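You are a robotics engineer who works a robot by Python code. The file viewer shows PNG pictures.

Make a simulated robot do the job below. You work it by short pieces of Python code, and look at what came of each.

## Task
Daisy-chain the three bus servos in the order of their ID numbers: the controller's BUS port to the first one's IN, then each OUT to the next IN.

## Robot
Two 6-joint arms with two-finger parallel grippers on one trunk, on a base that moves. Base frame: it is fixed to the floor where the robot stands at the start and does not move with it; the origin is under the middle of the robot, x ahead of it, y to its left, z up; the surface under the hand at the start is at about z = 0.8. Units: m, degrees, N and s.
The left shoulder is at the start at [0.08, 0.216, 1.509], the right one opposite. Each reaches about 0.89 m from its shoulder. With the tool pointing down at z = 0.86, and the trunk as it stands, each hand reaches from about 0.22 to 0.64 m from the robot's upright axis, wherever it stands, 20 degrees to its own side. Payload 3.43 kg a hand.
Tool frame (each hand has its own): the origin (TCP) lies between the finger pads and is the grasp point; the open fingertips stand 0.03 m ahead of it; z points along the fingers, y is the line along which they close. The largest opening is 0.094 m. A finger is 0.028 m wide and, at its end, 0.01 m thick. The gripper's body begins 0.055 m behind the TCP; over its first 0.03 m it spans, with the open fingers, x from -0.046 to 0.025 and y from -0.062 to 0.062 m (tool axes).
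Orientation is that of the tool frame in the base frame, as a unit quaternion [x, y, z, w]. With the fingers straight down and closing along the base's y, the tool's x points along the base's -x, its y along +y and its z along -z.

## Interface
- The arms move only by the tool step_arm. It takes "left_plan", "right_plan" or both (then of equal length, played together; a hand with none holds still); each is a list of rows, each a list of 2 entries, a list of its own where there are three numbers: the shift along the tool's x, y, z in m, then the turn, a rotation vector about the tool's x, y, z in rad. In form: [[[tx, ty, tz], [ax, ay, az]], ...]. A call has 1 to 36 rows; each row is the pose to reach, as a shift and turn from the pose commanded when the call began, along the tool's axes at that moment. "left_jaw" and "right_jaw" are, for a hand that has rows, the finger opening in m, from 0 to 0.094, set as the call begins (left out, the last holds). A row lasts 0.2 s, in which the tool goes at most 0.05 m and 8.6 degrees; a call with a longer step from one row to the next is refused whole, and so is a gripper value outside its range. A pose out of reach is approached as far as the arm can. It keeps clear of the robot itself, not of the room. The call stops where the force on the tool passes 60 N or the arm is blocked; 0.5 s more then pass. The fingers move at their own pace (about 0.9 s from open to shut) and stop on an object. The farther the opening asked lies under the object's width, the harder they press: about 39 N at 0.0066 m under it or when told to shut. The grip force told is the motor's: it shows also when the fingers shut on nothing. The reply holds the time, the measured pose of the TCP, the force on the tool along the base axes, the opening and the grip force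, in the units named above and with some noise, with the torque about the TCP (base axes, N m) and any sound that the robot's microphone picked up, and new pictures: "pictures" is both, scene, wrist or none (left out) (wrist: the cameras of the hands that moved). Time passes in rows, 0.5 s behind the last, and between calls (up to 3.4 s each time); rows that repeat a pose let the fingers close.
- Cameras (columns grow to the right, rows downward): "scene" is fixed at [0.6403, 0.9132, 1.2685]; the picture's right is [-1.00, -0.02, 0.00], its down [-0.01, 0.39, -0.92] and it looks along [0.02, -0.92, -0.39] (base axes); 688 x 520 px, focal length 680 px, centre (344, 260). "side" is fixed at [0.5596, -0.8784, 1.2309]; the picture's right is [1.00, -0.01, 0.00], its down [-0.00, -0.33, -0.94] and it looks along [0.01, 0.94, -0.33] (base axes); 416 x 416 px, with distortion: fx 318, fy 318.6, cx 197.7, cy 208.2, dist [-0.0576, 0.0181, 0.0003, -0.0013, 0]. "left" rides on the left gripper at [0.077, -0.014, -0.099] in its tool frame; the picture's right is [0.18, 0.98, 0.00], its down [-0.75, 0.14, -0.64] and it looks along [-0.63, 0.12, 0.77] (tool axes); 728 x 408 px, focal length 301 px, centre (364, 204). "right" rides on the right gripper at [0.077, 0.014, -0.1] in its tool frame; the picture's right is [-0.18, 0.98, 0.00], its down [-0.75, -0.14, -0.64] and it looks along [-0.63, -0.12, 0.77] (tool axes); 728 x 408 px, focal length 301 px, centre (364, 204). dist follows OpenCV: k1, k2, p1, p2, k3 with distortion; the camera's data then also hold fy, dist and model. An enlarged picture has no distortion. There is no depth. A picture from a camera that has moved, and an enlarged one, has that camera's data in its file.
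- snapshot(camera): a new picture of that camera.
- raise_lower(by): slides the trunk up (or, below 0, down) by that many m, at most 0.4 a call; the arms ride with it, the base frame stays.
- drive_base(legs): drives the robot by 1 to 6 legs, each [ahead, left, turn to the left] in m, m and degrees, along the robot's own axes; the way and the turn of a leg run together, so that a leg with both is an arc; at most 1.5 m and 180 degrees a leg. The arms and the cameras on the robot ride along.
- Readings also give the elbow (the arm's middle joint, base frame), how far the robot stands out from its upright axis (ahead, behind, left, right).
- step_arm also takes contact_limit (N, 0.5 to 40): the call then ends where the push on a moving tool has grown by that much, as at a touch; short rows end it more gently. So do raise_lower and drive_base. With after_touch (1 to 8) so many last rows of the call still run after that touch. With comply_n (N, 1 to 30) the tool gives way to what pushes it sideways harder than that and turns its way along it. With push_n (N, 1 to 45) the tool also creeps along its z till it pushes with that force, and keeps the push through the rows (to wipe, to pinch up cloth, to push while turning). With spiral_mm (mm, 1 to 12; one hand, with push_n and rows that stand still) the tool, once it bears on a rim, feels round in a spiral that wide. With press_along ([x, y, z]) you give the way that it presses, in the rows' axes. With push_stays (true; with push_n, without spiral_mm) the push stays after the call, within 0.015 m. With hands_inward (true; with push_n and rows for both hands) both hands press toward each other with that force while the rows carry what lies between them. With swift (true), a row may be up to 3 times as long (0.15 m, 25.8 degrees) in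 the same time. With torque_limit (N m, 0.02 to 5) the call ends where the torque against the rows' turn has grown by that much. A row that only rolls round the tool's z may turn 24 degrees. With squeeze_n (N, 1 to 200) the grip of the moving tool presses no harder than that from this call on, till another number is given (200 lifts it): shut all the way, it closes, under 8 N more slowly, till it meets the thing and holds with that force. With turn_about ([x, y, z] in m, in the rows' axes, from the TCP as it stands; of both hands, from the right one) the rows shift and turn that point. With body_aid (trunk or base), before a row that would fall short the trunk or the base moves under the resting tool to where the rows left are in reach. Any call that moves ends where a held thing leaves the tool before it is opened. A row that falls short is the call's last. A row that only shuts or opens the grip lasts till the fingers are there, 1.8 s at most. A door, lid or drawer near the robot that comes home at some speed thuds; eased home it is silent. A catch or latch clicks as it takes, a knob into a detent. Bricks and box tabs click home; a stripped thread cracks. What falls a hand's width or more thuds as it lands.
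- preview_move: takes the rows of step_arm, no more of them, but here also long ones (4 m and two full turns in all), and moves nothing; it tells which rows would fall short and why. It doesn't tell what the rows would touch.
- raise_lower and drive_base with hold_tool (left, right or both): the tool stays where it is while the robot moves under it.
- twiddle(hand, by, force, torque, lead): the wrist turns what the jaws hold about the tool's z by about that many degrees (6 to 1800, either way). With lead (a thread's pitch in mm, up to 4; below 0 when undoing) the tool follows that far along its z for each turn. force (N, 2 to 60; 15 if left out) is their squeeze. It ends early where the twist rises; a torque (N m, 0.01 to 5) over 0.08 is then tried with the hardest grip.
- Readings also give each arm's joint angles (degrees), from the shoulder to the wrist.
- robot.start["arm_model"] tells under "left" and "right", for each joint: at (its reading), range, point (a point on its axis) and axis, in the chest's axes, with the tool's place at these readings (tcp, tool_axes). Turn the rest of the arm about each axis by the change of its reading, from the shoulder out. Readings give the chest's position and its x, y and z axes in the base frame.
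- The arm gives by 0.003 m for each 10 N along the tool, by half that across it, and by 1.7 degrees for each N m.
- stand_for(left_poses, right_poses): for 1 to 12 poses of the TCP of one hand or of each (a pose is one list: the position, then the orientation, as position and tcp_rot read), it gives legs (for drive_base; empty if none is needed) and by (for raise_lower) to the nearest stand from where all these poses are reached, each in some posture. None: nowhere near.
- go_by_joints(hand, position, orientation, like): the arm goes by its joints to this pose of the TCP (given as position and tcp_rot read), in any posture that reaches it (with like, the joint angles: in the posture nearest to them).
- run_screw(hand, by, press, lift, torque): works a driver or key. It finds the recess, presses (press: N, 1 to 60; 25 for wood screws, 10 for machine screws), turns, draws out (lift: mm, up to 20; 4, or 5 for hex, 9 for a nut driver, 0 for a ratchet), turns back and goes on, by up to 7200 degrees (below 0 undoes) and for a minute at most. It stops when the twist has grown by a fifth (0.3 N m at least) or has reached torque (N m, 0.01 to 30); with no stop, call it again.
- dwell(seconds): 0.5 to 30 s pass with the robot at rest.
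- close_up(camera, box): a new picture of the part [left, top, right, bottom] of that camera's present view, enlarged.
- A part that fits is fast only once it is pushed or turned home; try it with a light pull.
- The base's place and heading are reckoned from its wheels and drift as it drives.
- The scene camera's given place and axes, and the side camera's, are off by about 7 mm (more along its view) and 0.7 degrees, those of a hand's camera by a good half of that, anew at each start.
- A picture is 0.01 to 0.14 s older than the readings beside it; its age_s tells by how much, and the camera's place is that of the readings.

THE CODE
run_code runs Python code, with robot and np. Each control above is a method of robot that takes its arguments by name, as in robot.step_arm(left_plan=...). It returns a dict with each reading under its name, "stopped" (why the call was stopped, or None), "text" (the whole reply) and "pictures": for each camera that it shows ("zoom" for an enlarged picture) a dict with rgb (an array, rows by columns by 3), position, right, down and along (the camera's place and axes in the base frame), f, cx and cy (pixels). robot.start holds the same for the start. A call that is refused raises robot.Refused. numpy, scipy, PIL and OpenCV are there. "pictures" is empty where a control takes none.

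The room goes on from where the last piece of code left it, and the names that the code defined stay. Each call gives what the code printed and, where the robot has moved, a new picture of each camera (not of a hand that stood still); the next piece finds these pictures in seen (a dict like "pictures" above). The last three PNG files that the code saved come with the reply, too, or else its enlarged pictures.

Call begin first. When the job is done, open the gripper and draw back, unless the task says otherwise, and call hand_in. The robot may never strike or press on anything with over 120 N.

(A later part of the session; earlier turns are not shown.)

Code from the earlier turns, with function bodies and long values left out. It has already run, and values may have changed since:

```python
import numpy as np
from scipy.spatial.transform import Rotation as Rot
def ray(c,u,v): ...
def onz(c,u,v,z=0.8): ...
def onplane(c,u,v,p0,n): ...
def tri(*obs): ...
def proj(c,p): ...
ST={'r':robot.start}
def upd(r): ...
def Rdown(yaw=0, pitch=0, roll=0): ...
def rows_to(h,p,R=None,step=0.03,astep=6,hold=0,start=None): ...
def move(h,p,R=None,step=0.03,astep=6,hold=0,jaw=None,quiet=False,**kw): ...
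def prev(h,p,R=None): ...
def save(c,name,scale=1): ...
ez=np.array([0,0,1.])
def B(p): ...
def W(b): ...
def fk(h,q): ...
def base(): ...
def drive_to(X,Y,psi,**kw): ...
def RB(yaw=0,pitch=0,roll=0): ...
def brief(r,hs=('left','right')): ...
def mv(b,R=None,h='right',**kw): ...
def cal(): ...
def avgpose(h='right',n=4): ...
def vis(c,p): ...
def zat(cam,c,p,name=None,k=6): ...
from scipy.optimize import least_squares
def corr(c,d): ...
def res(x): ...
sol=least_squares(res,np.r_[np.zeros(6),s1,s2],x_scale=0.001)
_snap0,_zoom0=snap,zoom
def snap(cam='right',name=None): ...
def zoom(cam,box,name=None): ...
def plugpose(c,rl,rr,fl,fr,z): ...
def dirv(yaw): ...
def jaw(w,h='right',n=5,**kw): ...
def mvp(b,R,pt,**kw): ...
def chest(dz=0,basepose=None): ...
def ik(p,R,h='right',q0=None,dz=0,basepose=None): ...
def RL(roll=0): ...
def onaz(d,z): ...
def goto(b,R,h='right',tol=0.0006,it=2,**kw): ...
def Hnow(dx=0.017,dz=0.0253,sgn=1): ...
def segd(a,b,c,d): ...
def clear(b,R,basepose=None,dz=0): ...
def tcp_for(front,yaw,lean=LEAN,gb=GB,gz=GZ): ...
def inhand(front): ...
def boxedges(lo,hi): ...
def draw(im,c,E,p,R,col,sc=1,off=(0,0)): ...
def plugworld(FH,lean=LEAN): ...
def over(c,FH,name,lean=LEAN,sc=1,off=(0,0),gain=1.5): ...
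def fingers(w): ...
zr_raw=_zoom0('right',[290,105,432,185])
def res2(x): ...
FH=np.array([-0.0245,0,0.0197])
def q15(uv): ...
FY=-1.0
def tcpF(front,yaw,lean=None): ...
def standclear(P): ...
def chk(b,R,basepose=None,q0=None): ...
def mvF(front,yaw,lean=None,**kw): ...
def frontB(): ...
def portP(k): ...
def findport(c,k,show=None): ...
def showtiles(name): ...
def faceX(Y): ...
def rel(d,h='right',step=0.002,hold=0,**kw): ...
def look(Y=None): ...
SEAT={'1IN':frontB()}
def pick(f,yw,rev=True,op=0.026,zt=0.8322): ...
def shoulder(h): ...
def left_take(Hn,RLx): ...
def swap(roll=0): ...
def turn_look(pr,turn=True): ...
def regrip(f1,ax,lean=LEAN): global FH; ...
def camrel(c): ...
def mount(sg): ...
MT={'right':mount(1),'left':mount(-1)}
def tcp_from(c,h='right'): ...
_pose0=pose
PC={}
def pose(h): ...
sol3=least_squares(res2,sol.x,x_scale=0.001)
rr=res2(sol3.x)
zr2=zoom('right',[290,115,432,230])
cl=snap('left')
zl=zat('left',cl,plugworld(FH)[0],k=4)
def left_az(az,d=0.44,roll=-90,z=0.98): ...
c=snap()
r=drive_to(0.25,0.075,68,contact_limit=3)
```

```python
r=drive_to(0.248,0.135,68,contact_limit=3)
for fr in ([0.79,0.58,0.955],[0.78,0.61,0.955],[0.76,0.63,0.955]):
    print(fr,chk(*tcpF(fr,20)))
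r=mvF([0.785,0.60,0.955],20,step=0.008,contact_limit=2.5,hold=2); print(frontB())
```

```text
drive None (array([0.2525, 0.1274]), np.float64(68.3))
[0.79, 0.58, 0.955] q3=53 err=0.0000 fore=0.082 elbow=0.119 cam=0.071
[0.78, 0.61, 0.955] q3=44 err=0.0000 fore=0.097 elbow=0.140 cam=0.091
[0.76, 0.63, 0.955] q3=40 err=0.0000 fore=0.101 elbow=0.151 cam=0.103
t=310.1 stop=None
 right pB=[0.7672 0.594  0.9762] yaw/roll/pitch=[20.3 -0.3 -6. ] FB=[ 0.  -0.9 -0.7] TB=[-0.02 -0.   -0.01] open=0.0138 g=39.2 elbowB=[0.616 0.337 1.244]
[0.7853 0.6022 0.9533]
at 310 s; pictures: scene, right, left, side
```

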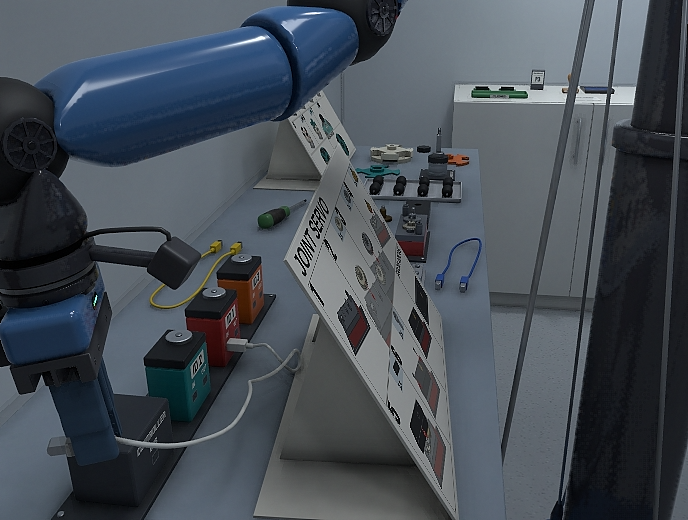

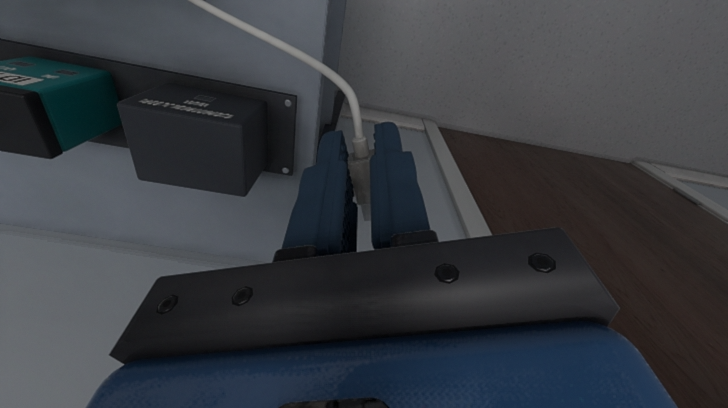

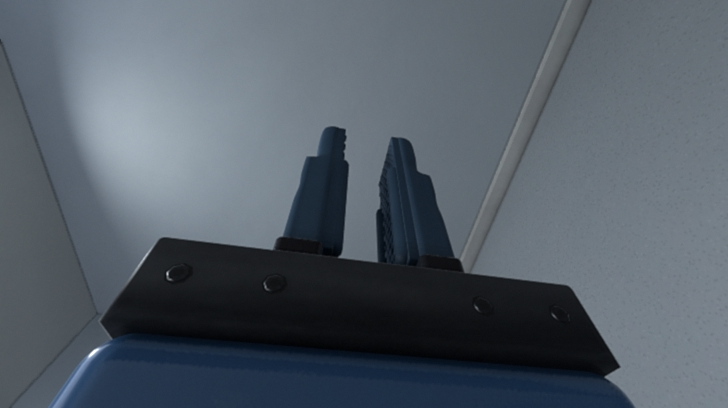

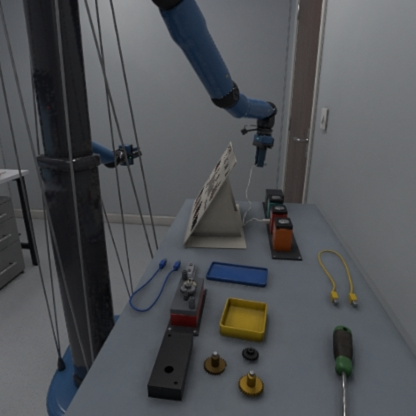

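```python
c=snap(); zb1=zat('right',c,W([0.792,0.463,0.8315]),k=6); save(zb1,'a.png',1.5)
r=mvF([0.775,0.575,0.92],5,-10,step=0.008)
r=drive_to(0.25,0.075,68,contact_limit=3); print(frontB())
for fr,ln in [([0.775,0.51,0.90],-13),([0.775,0.463,0.89],-13),([0.775,0.463,0.85],-13),([0.776,0.463,0.8315],-6),([0.796,0.463,0.8315],-6)]:
    print('  ',np.round(fr,3),ln,chk(*tcpF(fr,FY,ln)))
c=snap(); zb2=zat('right',c,W([0.792,0.463,0.8315]),k=6); save(zb2,'b.png',1.5)
```

```text
t=311.8 stop=None
 right pB=[0.7567 0.5726 0.9455] yaw/roll/pitch=[  4.9  -0.1 -10.1] FB=[ 0.8 -0.6  0.8] TB=[-0.01 -0.01 -0.02] open=0.0138 g=39.2 elbowB=[0.619 0.322 1.232]
drive None (array([0.2482, 0.0792]), np.float64(68.3))
[0.7723 0.5242 0.9212]
   [0.775 0.51  0.9  ] -13 q3=40 err=0.0000 fore=0.070 elbow=0.124 cam=0.044
   [0.775 0.463 0.89 ] -13 q3=54 err=0.0000 fore=0.041 elbow=0.096 cam=0.037
   [0.775 0.463 0.85 ] -13 q3=39 err=0.0000 fore=0.039 elbow=0.106 cam=0.056
   [0.776 0.463 0.832] -6 q3=40 err=0.0000 fore=0.018 elbow=0.101 cam=0.055
   [0.796 0.463 0.832] -6 q3=33 err=0.0000 fore=0.036 elbow=0.112 cam=0.073
at 314 s; pictures: scene, right, left, side, a.png, b.png
```

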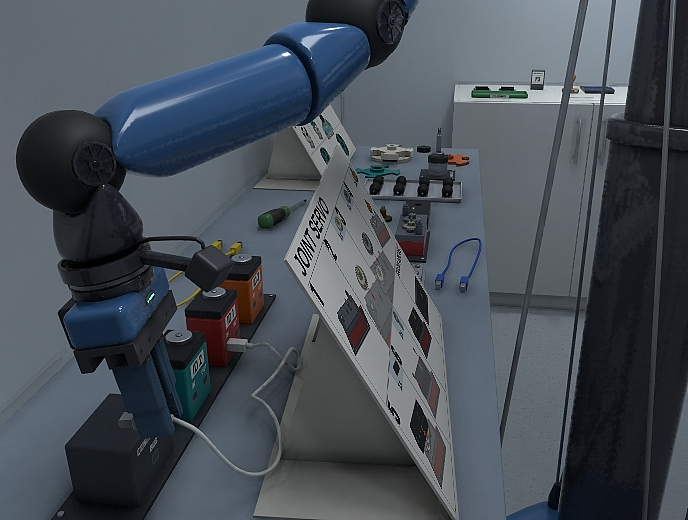

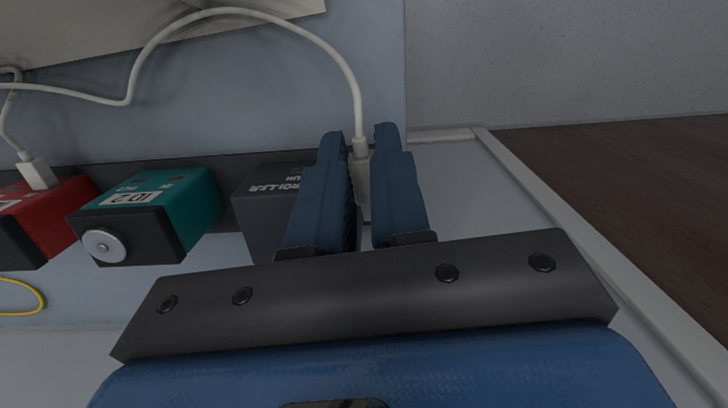

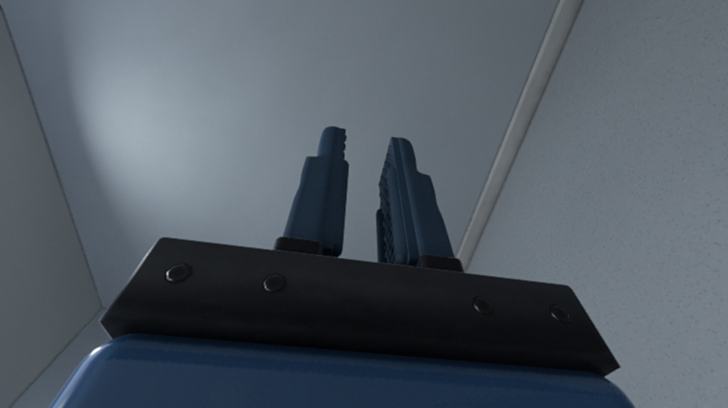

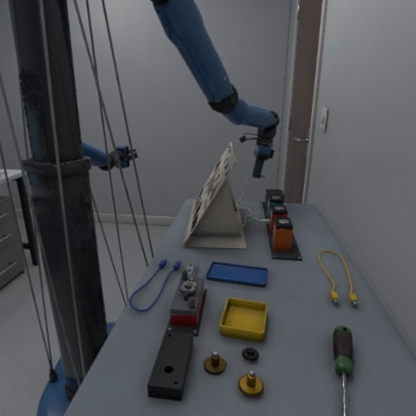

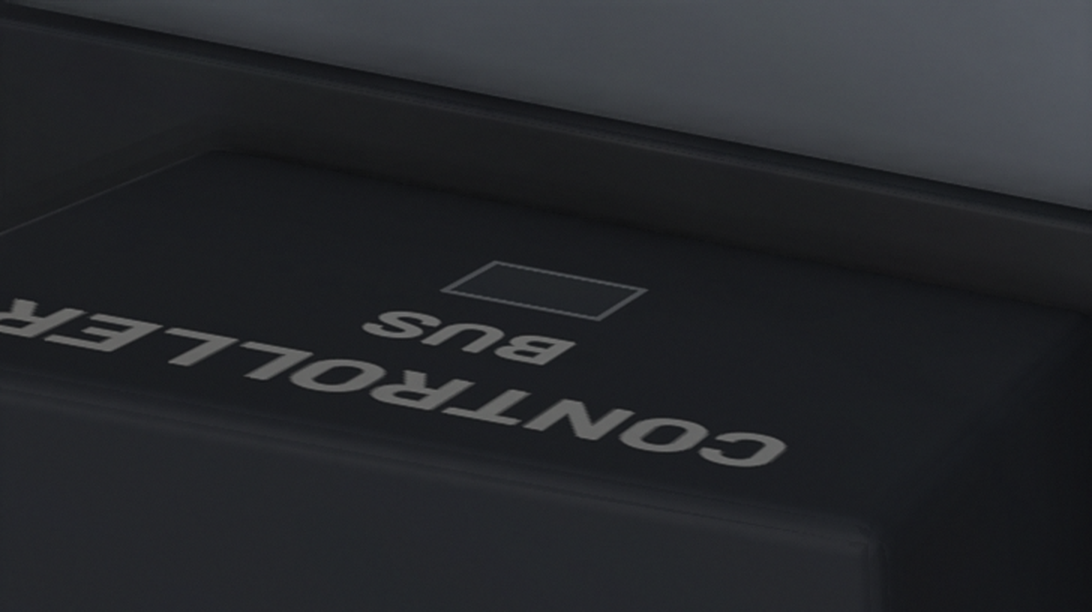

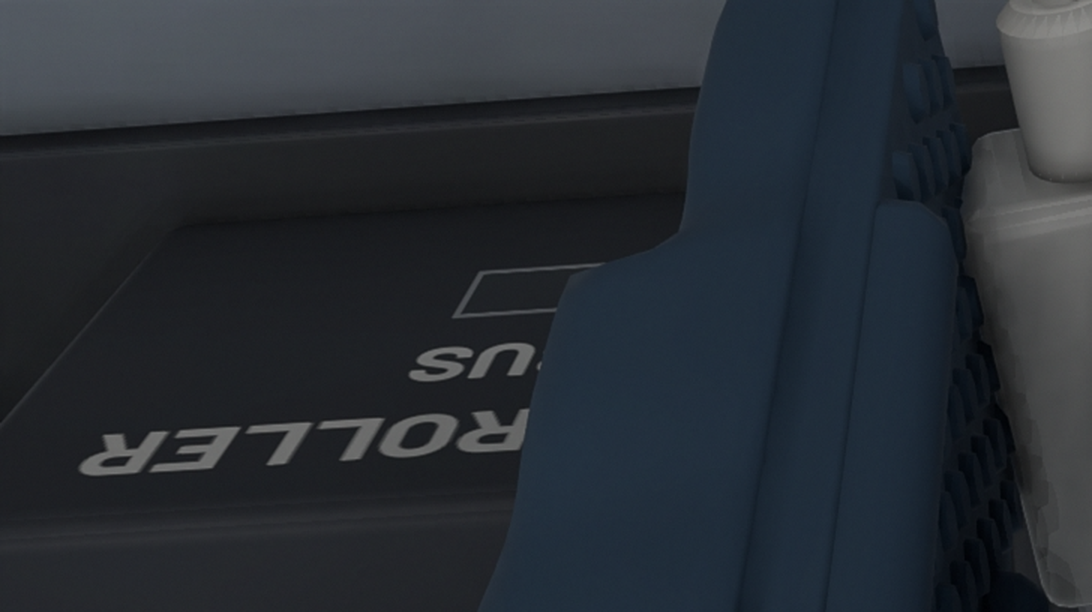

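```python
PZ=0.8312
a=B(onz(zb1,*q15((546,290)),PZ)); b=B(onz(zb2,*q15((467,295)),PZ))+[0,0.007,0]; print(a,b)
print('rail dir',B(onz(zb2,*q15((0,152)),0.806)),B(onz(zb2,*q15((690,104)),0.806)))
TILES=[]; p2=findport(c,'2IN'); print(B(onz(*p2,PZ)) if p2 else None)
Xf,Yp=b[0],b[1]
r=mvF([Xf-0.018,Yp+0.02,0.895],FY,-12,step=0.008,contact_limit=3)
r=mvF([Xf-0.018,Yp,0.86],FY,-12,step=0.006,contact_limit=3)
r=mvF([Xf-0.018,Yp,0.843],FY,-9,step=0.004,astep=2,contact_limit=3)
r=mvF([Xf-0.0165,Yp,PZ],FY,-6.2,step=0.004,astep=2,contact_limit=3,hold=2); print(frontB())
zr,zs=look()
```

```text
[0.7908 0.4629 0.8312] [0.7906 0.4628 0.8312]
rail dir [0.7818 0.4039 0.806 ] [0.7831 0.4736 0.806 ]
2IN area ratio 1.14 on plane [0.7905 0.3517 0.8269]
[0.7888 0.355  0.8312]
t=316.1 stop=None
 right pB=[0.7556 0.4808 0.9191] yaw/roll/pitch=[ -0.9   0.2 -12. ] FB=[ 0.7  1.  -0.7] TB=[ 0.   -0.02  0.  ] open=0.0138 g=38.9 elbowB=[0.609 0.238 1.209]
t=318.1 stop=None
 right pB=[0.753  0.4647 0.8841] yaw/roll/pitch=[ -0.9   0.2 -12. ] FB=[ 0.8 -0.4  0.4] TB=[-0.01 -0.02 -0.01] open=0.0138 g=38.9 elbowB=[0.611 0.235 1.206]
t=319.5 stop=None
 right pB=[0.7539 0.4639 0.8677] yaw/roll/pitch=[-0.9 -0.5 -9. ] FB=[ 0.2 -0.3 -0.2] TB=[-0.02 -0.04  0.  ] open=0.0138 g=39.0 elbowB=[0.606 0.238 1.208]
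t=320.9 stop=None
 right pB=[0.7505 0.4631 0.8554] yaw/roll/pitch=[-0.8  0.4 -6.4] FB=[ 0.1  0.  -1.1] TB=[ 0.   -0.02  0.  ] open=0.0138 g=38.7 elbowB=[0.604 0.233 1.204]
[0.7712 0.4617 0.8315]
at 321 s; pictures: scene, right, side, a.png, b.png
```

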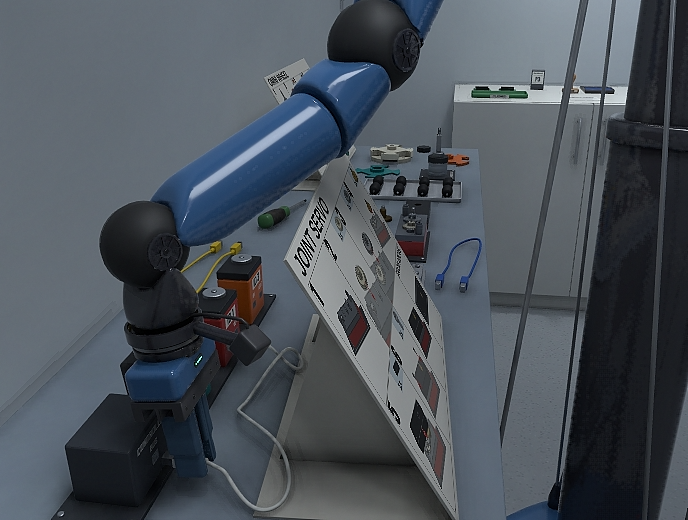

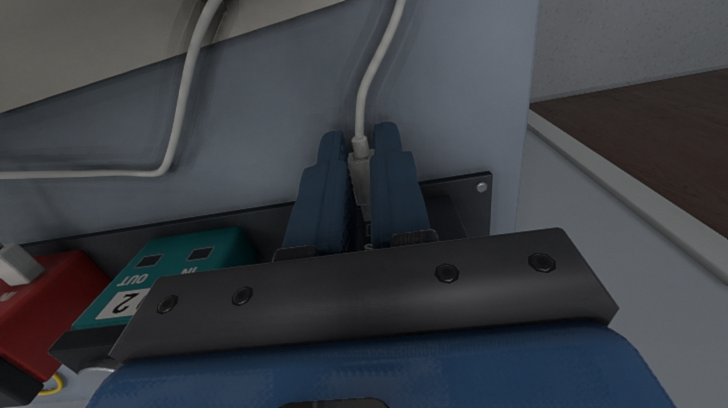

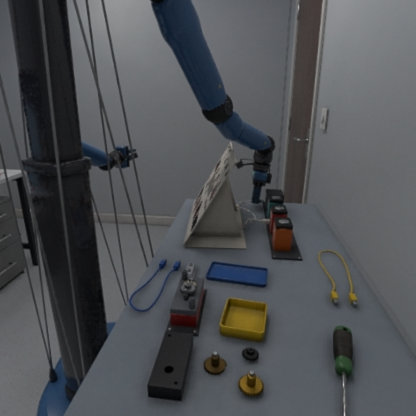

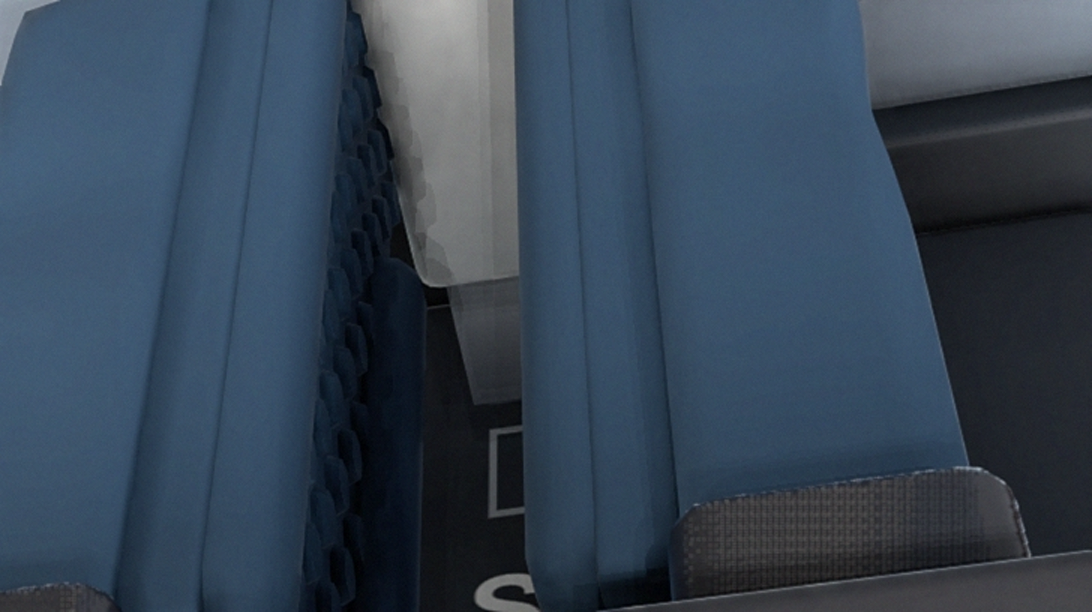

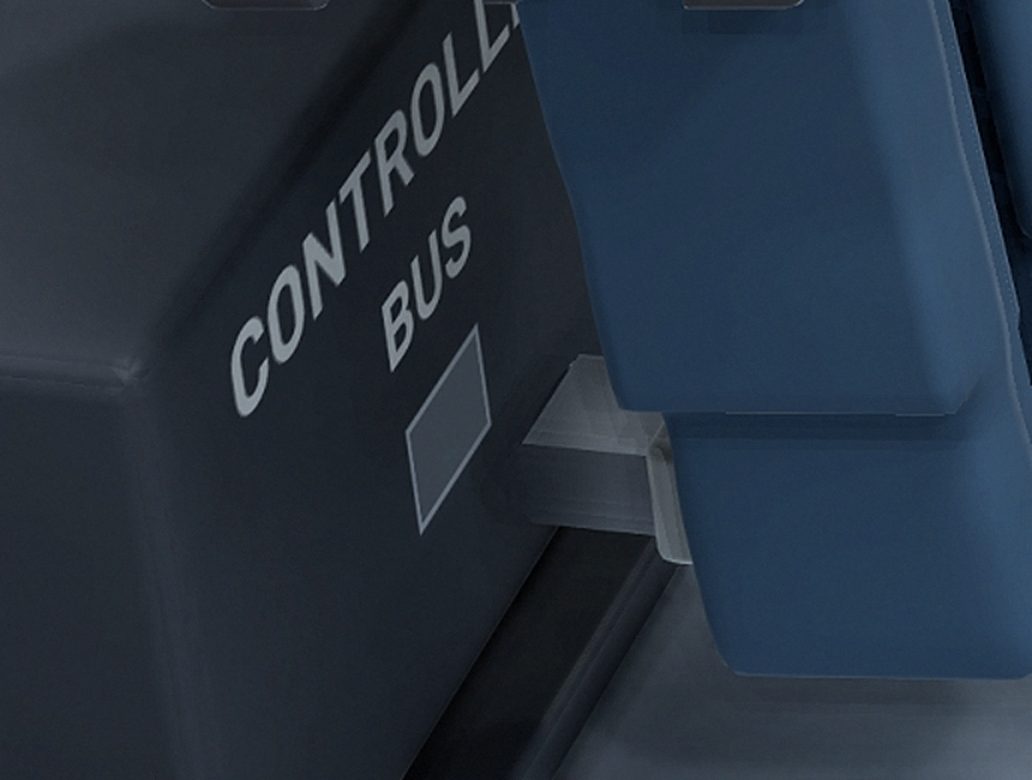

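```python
def align(nr,pr_top,ns,ps):
    # nr: nose top -Y shoulder corner (hand cam); pr_top: port top -Y outer corner; ns: (near,far) nose top corners (scene); ps: 4 port corners (scene)
    f=frontB()+dirv(FY)*0.012; A=[];b=[]
    def J(c,p): return np.array([(proj(c,W(p+e*1e-3))-proj(c,W(p)))*1.5 for e in (dirv(FY),dirv(FY+90),ez)]).T
    Jr=J(zr,f); Js=J(zs,f+[-0.012,0.025,0])
    tr=np.array(pr_top)+Jr@[0,1.3,-1.65]; ts=np.mean(ps,0)+Js@[0,0,3.5]
    A=np.vstack([Jr,Js]); b=np.r_[tr-nr,ts-np.mean(ns,0)]
    d,*_=np.linalg.lstsq(A,b,rcond=None); print('offset mm (along,left,up)',d.round(2),'resid px',(A@d-b).round(1)); return d/1000
d=align((474,404),(487,519),[(523,444),(579,355)],[(405,431),(477,325),(491,424),(421,534)])
f0=frontB(); tgt=f0+dirv(FY+90)*d[1]+ez*d[2]+dirv(FY)*(d[0]-0.0035); print(f0,tgt)
def servo(tgt,n=2,tol=0.0004):
    for i in range(n):
        e=tgt-frontB()
        if np.linalg.norm(e)<tol: break
        r=rel(e,hold=2,contact_limit=4)
servo(tgt)
zr,zs=look()
```

```text
offset mm (along,left,up) [ 9.17  0.67 -0.19] resid px [-0.1 -0.7 -0.6 -0.5]
[0.7712 0.4617 0.8315] [0.7769 0.4622 0.8314]
t=322.1 stop=None
 right pB=[0.758  0.4646 0.8536] yaw/roll/pitch=[-0.9  0.4 -6.4] FB=[-0.1  0.9  0.4] TB=[ 0.03 -0.04  0.02] open=0.0138 g=38.4 elbowB=[0.61  0.24  1.207]
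   front [0.7775 0.4645 0.8305]
t=323.1 stop=None
 right pB=[0.7579 0.4618 0.8549] yaw/roll/pitch=[-0.9  0.4 -6.4] FB=[ 0.2 -0.4  0.1] TB=[-0.01  0.02  0.  ] open=0.0138 g=38.8 elbowB=[0.604 0.237 1.205]
   front [0.7783 0.4612 0.8322]
at 323 s; pictures: scene, right, side, a.png, b.png
```

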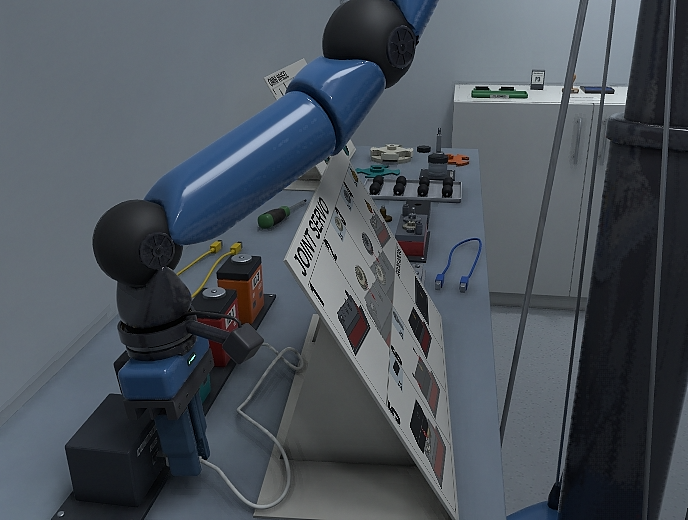

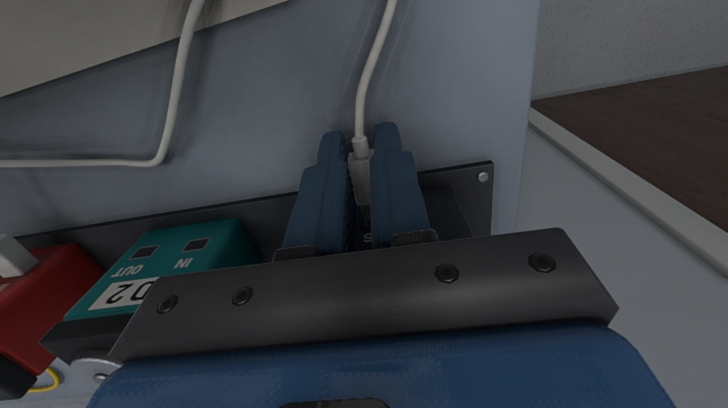

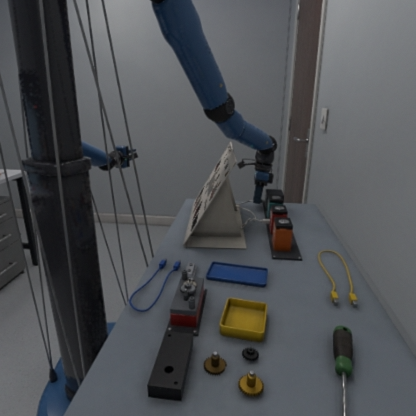

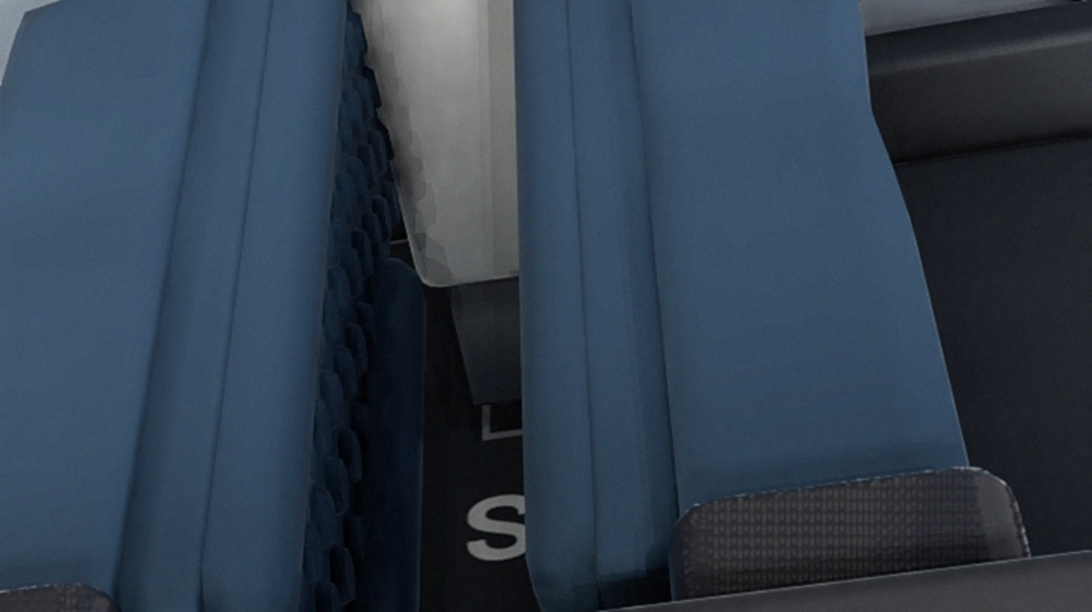

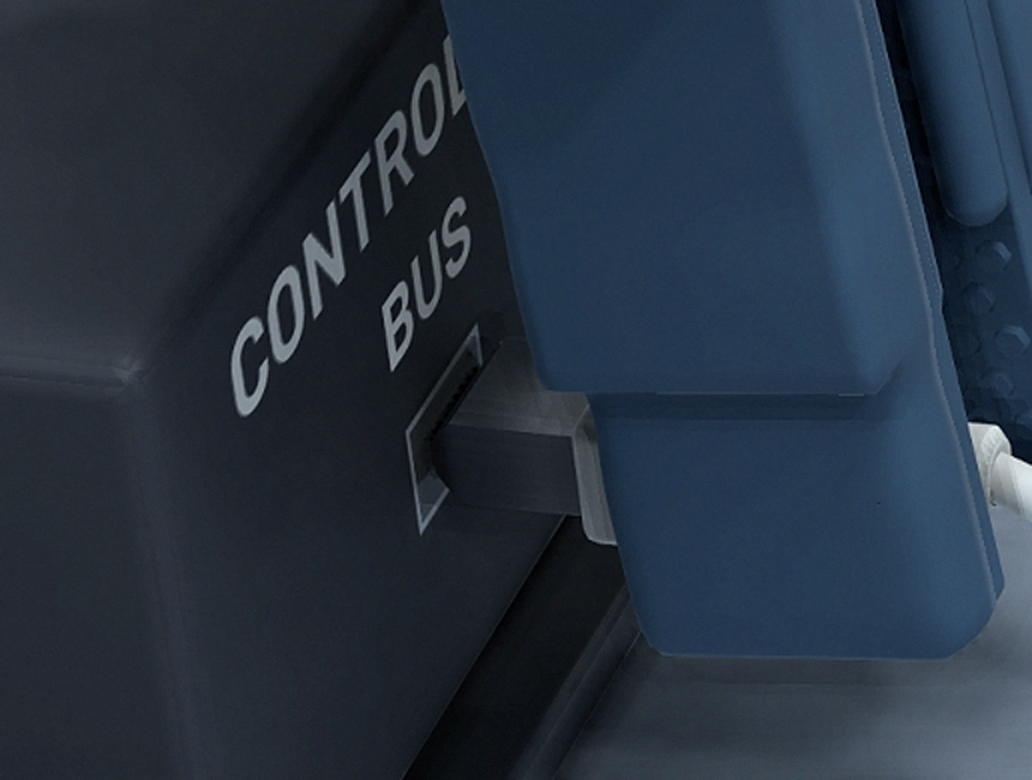

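```python
d=align((474,404),(483,440),[(444,425),(500,340)],[(405,431),(477,325),(491,424),(421,534)])
r=rel(dirv(FY+90)*d[1]+ez*d[2],hold=2)
r=rel(dirv(FY)*(d[0]+0.004),step=0.001,contact_limit=8,hold=2)
zr,zs=look()
```

```text
offset mm (along,left,up) [ 1.92  1.59 -0.04] resid px [-0.2 -2.2 -2.  -1.6]
t=323.8 stop=None
 right pB=[0.7577 0.4629 0.8541] yaw/roll/pitch=[-0.9  0.4 -6.4] FB=[-0.1  0.3 -0.5] TB=[-0.01  0.03 -0.02] open=0.0138 g=38.5 elbowB=[0.607 0.238 1.206]
   front [0.7789 0.4623 0.8312]
t=325.6 stop=None
 right pB=[0.7614 0.4621 0.8551] yaw/roll/pitch=[-0.9  0.4 -6.5] FB=[-2.6  0.2  0.7] TB=[-0.02  0.06  0.  ] open=0.0138 g=39.3 elbowB=[0.61  0.24  1.211]
   front [0.7821 0.463  0.8324]
at 326 s; pictures: scene, right, side, a.png, b.png
```

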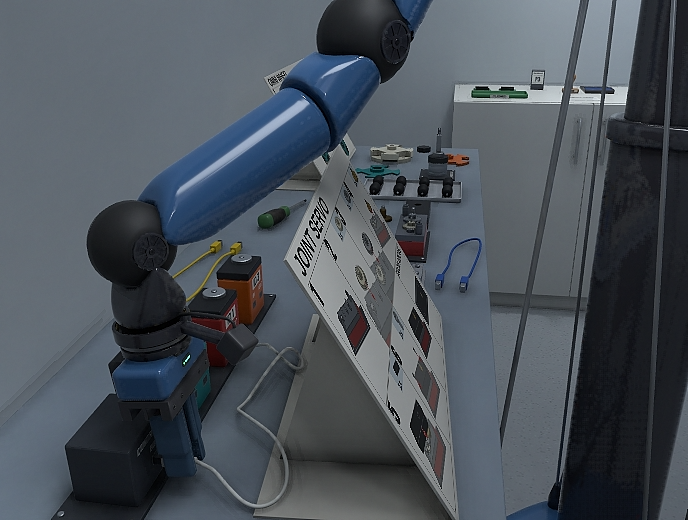

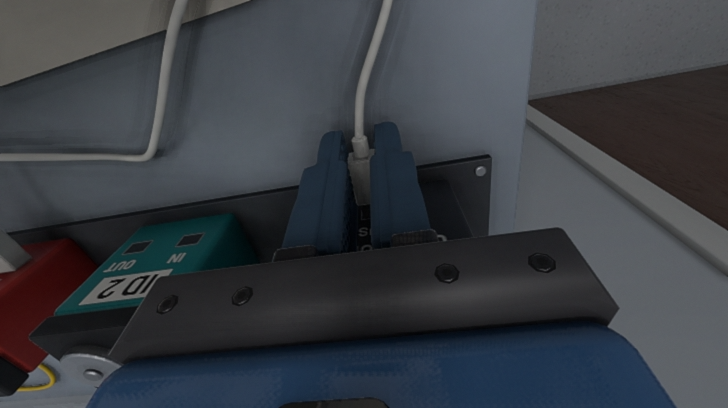

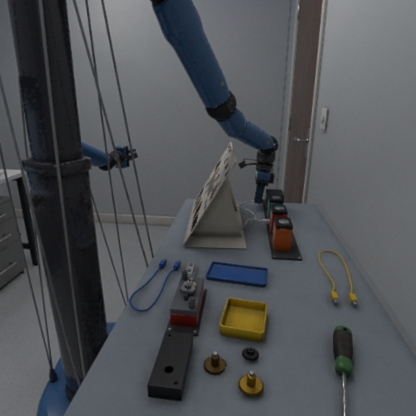

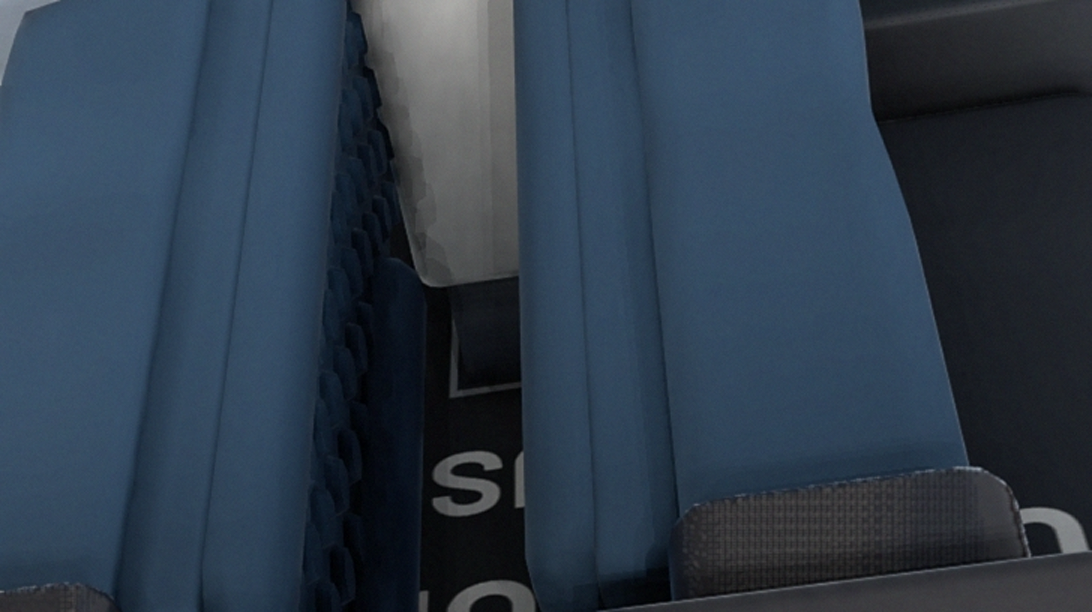

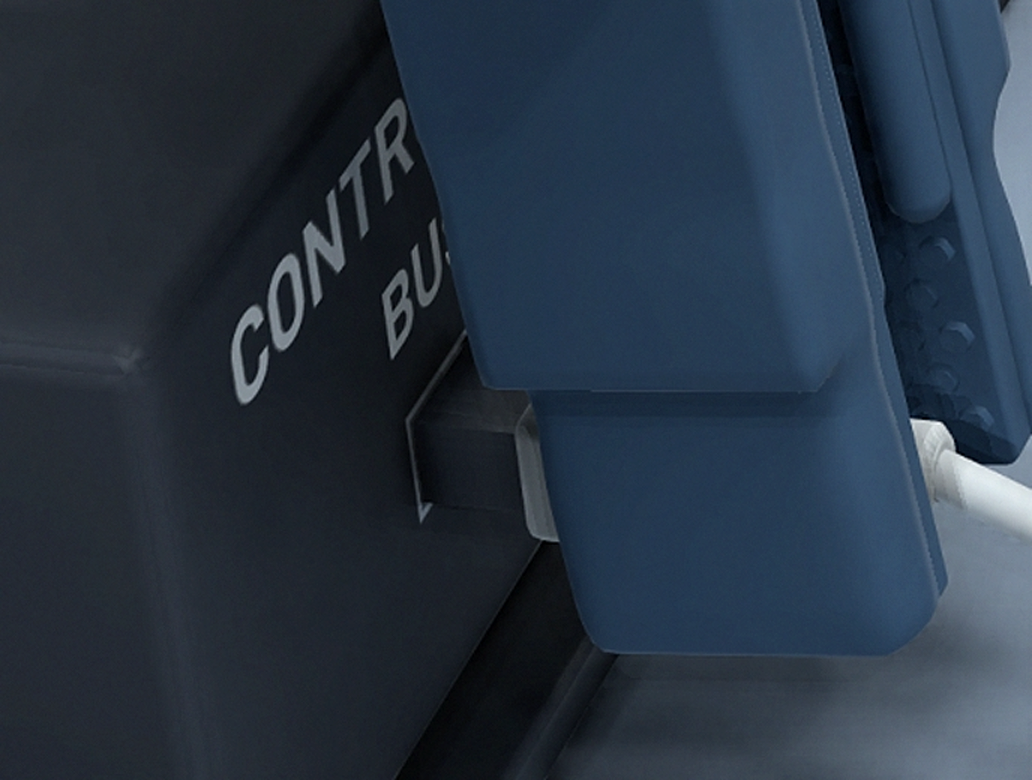

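```python
def pushhome(maxn=6,first=0.004):
    for i in range(maxn):
        F=B(ST['r']['right_ft_force']); side=np.clip(np.array([0,F[1],F[2]]),-4,4)*0.00012
        r=rel(dirv(FY)*(first if i==0 else 0.0025)+side,step=0.001,contact_limit=15,hold=2)
        if 'heard' in r['text'] or B(r['right_ft_force'])[0]<-19 or r['stopped']: break
    return r
r=pushhome()
zr,zs=look()
```

```text
t=327.2 stop=None
 right pB=[0.7663 0.4637 0.8557] yaw/roll/pitch=[-1.   0.4 -6.6] FB=[-5.8 -0.9  2.4] TB=[-0.    0.03 -0.05] open=0.0138 g=38.6 elbowB=[0.614 0.244 1.214]
   front [0.787  0.4633 0.8332]
t=328.4 stop=None
 right pB=[0.7663 0.4628 0.8551] yaw/roll/pitch=[-0.8  0.5 -6.8] FB=[-7.3  0.4 -0.6] TB=[0.07 0.19 0.02] open=0.0138 g=38.9 elbowB=[0.619 0.243 1.217]
   front [0.7869 0.4621 0.8321]
t=329.6 stop=None
 right pB=[0.7678 0.4628 0.8548] yaw/roll/pitch=[-0.8  0.4 -6.9] FB=[-9.   0.5  1.6] TB=[0.01 0.17 0.03] open=0.0138 g=39.1 elbowB=[0.618 0.247 1.218]
   front [0.7871 0.462  0.8314]
t=330.8 stop=None
 right pB=[0.7712 0.4619 0.8555] yaw/roll/pitch=[-0.9  0.4 -6.9] FB=[-7.6  1.2 -0.6] TB=[-0.01  0.22  0.02] open=0.0138 g=38.9 elbowB=[0.622 0.247 1.218]
 ! heard: snap
   front [0.7913 0.4632 0.8331]
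at 331 s; pictures: scene, right, side, a.png, b.png
```

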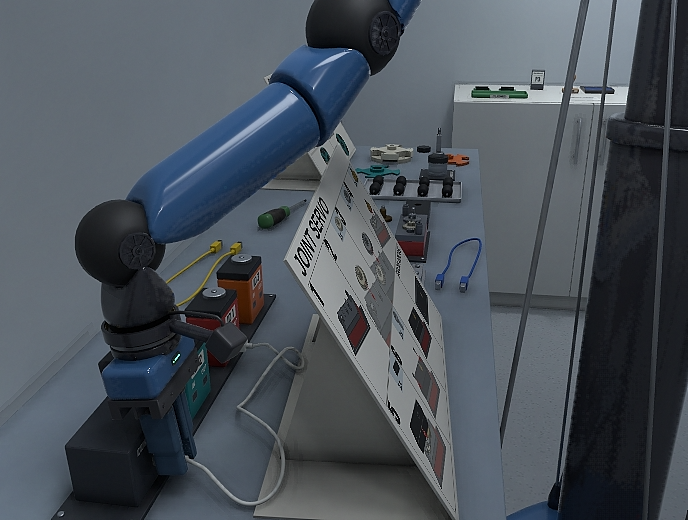

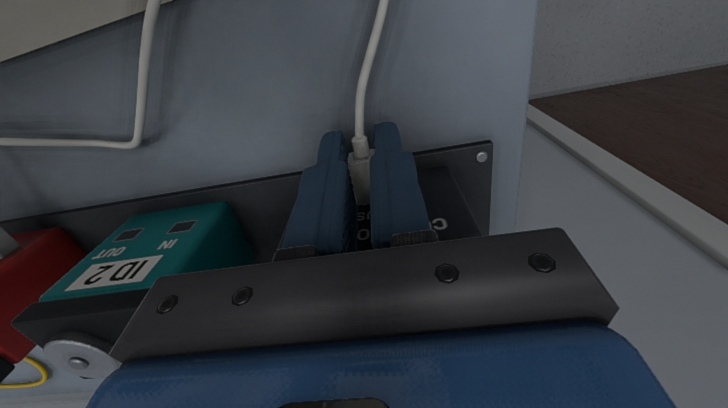

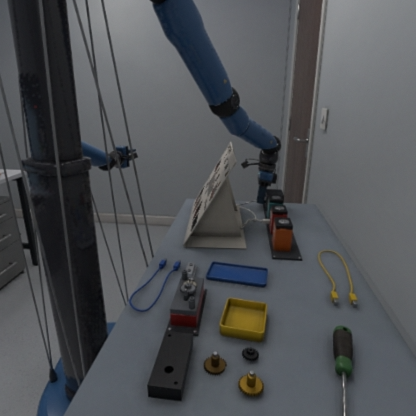

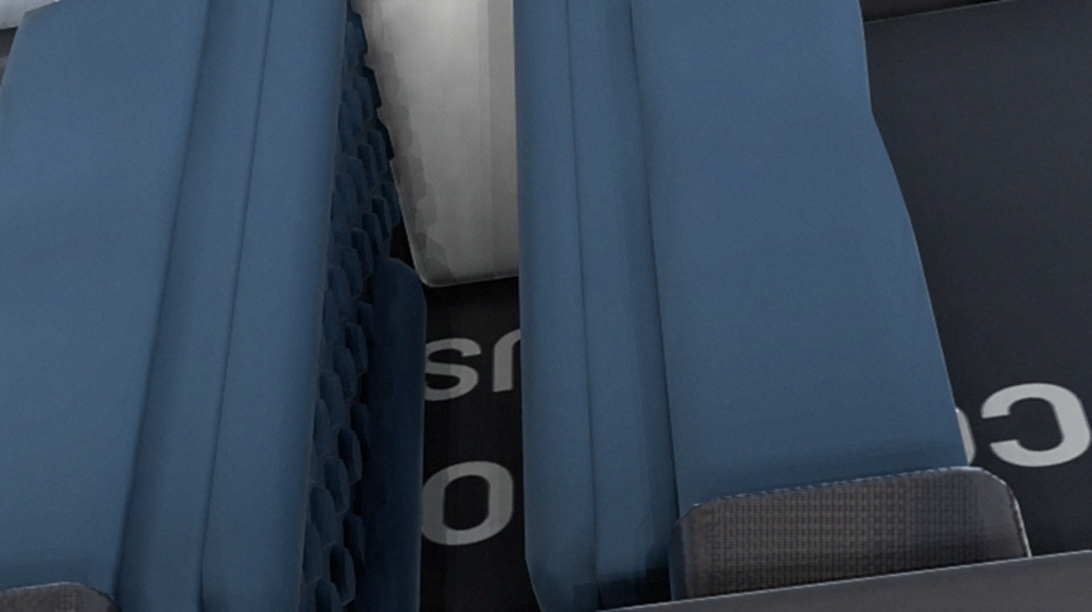

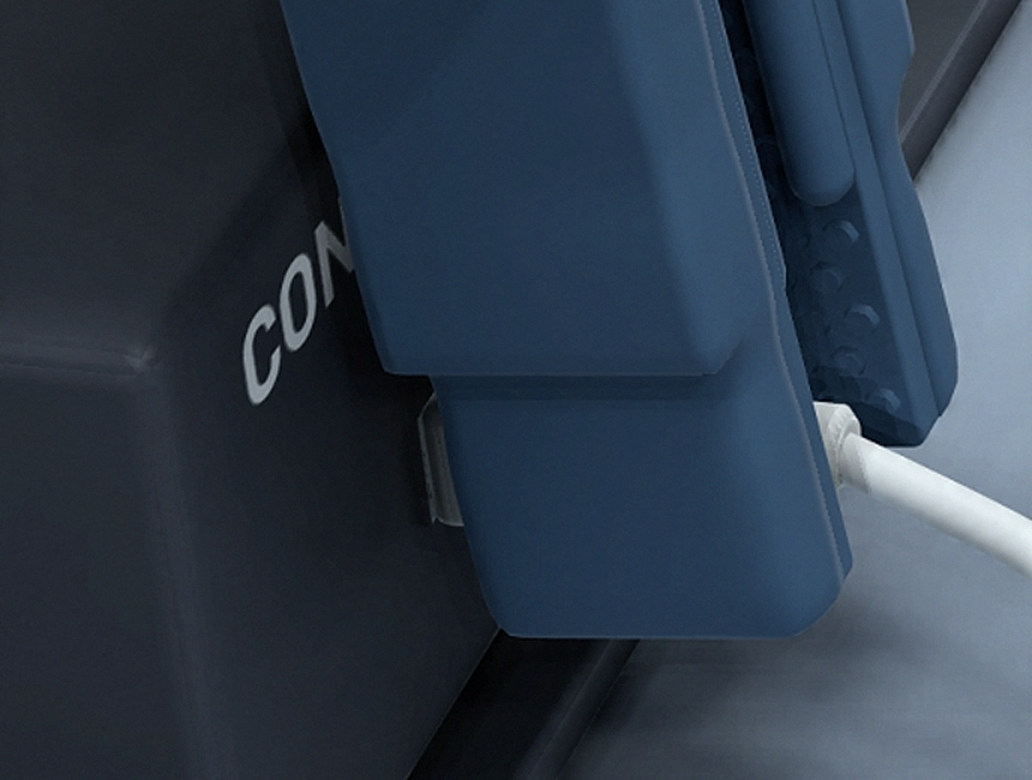

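```python
def Fx(): return B(ST['r']['right_ft_force'])[0]
def finish(name,op=0.022):
    r=rel(dirv(FY)*0.002,step=0.001,contact_limit=8,hold=3); x0=frontB()[0]
    for i in range(8):
        if Fx()>2.2: break
        r=rel(-dirv(FY)*(0.003 if Fx()<-4 else 0.0015),step=0.001,hold=3)
    print('pull %.1f N, moved %.4f'%(Fx(),frontB()[0]-x0))
    r=rel(dirv(FY)*0.0018,step=0.001,hold=3)
    SEAT[name]=frontB()
    r=jaw(op,n=4); f=frontB()
    r=mvF(f+[-0.003,0,0.022],FY,-8,step=0.005,contact_limit=4)
    r=mvF(f+[-0.008,0,0.06],FY,-12,step=0.008)
    r=mvF([0.797,f[1],0.955],FY,-8,step=0.012,hold=1)
finish('BUS')
r=drive_to(0.248,-0.10,68)
s=snap('scene'); zs=zat('scene',s,W([0.768,0.49,0.835]),'b.png',k=5)
```

```text
t=332.0 stop=None
 right pB=[0.7714 0.4618 0.8555] yaw/roll/pitch=[-0.8  0.4 -6.9] FB=[-9.4  0.9  0.1] TB=[0.05 0.23 0.06] open=0.0138 g=38.5 elbowB=[0.624 0.246 1.22 ]
   front [0.7915 0.4632 0.8331]
t=333.5 stop=None
 right pB=[0.7713 0.4619 0.8553] yaw/roll/pitch=[-0.9  0.5 -6.6] FB=[-4.2 -1.3  0.7] TB=[-0.    0.07 -0.01] open=0.0138 g=38.8 elbowB=[0.622 0.249 1.223]
   front [0.793  0.4619 0.8317]
t=335.8 stop=None
 right pB=[0.7712 0.4619 0.8553] yaw/roll/pitch=[-1.   0.5 -6.5] FB=[1.5 0.6 0. ] TB=[0.01 0.05 0.01] open=0.0138 g=38.9 elbowB=[0.619 0.244 1.216]
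   front [0.793  0.462  0.8317]
t=336.9 stop=None
 right pB=[0.7711 0.462  0.8552] yaw/roll/pitch=[-1.   0.4 -6.2] FB=[ 5.3 -0.7 -0.3] TB=[ 0.03 -0.02  0.01] open=0.0138 g=39.6 elbowB=[0.618 0.245 1.215]
   front [0.7923 0.4631 0.8323]
pull 5.3 N, moved 0.0008
t=338.0 stop=None
 right pB=[0.7711 0.462  0.8552] yaw/roll/pitch=[-1.   0.4 -6.4] FB=[ 3.1  0.1 -0.7] TB=[-0.01  0.04 -0.05] open=0.0138 g=39.3 elbowB=[0.618 0.245 1.215]
   front [0.7923 0.4631 0.8323]
t=339.6 stop=None
 right pB=[0.7716 0.4626 0.8558] yaw/roll/pitch=[-1.   0.4 -6.4] FB=[-0.1 -0.3 -0.9] TB=[-0.02 -0.03 -0.04] open=0.0217 g=0.0 elbowB=[0.618 0.245 1.215]
t=341.0 stop=None
 right pB=[0.7682 0.4644 0.8787] yaw/roll/pitch=[-1.   0.2 -7.6] FB=[-1.  -0.6 -0.5] TB=[-0.02 -0.03  0.  ] open=0.0217 g=0.1 elbowB=[0.61  0.234 1.206]
t=342.9 stop=None
 right pB=[0.7653 0.4644 0.9159] yaw/roll/pitch=[ -1.2  -0.1 -12.1] FB=[ 0.6 -0.6 -0.7] TB=[ 0.   -0.01  0.01] open=0.0217 g=0.1 elbowB=[0.612 0.227 1.204]
t=344.4 stop=None
 right pB=[0.7775 0.4656 0.98  ] yaw/roll/pitch=[-1.1 -0.1 -7.9] FB=[-0.7  0.4  0.4] TB=[ 0.    0.   -0.01] open=0.0217 g=0.1 elbowB=[0.6   0.216 1.196]
drive None (array([ 0.2474, -0.096 ]), np.float64(68.5))
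at 347 s; pictures: scene, right, left, side, b.png
```

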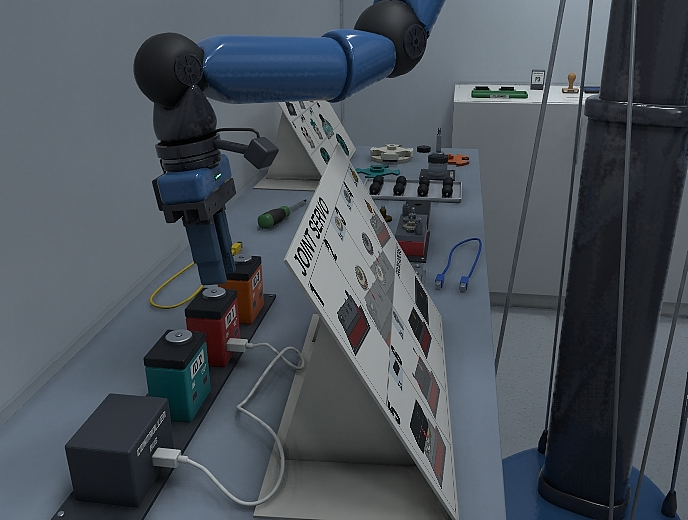

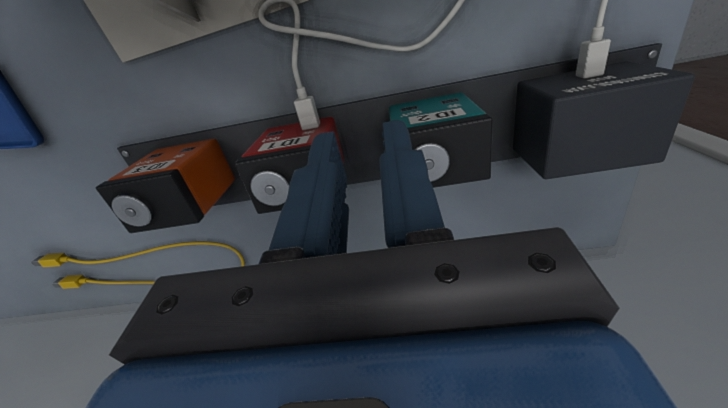

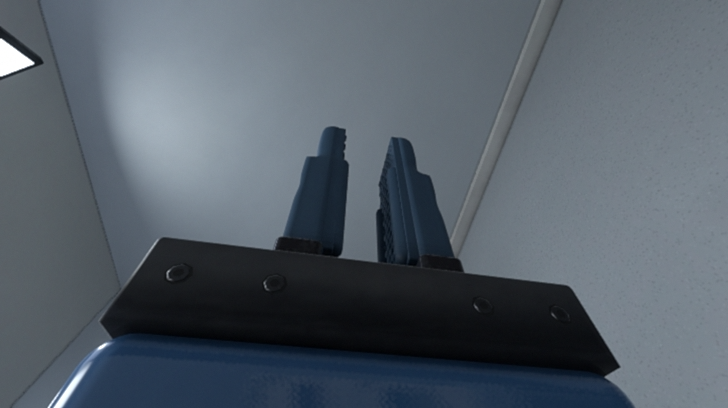

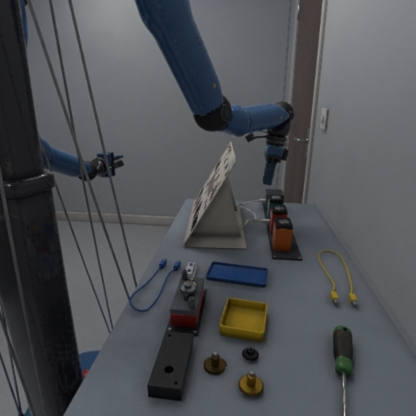

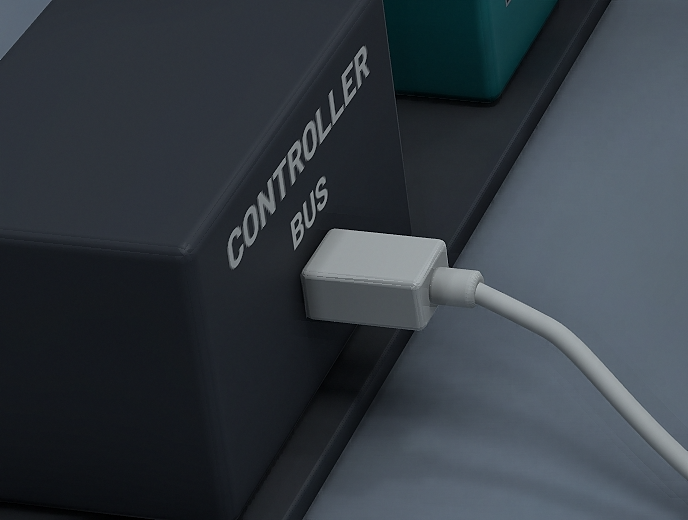

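```python
r=drive_to(0.247,-0.32,68); brief(r,('right',))
r=mv([0.82,-0.08,0.97],RB(20,0),step=0.025)
r=mv([0.895,-0.135,0.88],RB(85,0),astep=8,jaw=0.03,hold=2)
c=snap(); z=zat('right',c,W([0.905,-0.15,0.808]),'b.png',k=3)
```

```text
drive None (array([ 0.2454, -0.3138]), np.float64(68.7))
t=348.2 stop=None
 right pB=[0.7743 0.0703 0.9818] yaw/roll/pitch=[-0.7  0.3 -8. ] FB=[-0.5 -0.8 -0.2] TB=[ 0.02 -0.01 -0.02] open=0.0217 g=0.1 elbowB=[ 0.598 -0.172  1.2  ]
t=349.9 stop=None
 right pB=[ 0.8202 -0.0783  0.9692] yaw/roll/pitch=[19.9 -0.2  0.1] FB=[-1.   0.4 -0.7] TB=[0.01 0.01 0.  ] open=0.0217 g=0.2 elbowB=[ 0.559 -0.264  1.155]
t=352.4 stop=None
 right pB=[ 0.8947 -0.1335  0.8781] yaw/roll/pitch=[85.4  0.4 -0.1] FB=[-0.4  0.  -0.1] TB=[0.01 0.01 0.03] open=0.0298 g=0.0 elbowB=[ 0.612 -0.258  1.178]
at 352 s; pictures: scene, right, left, side, b.png
```

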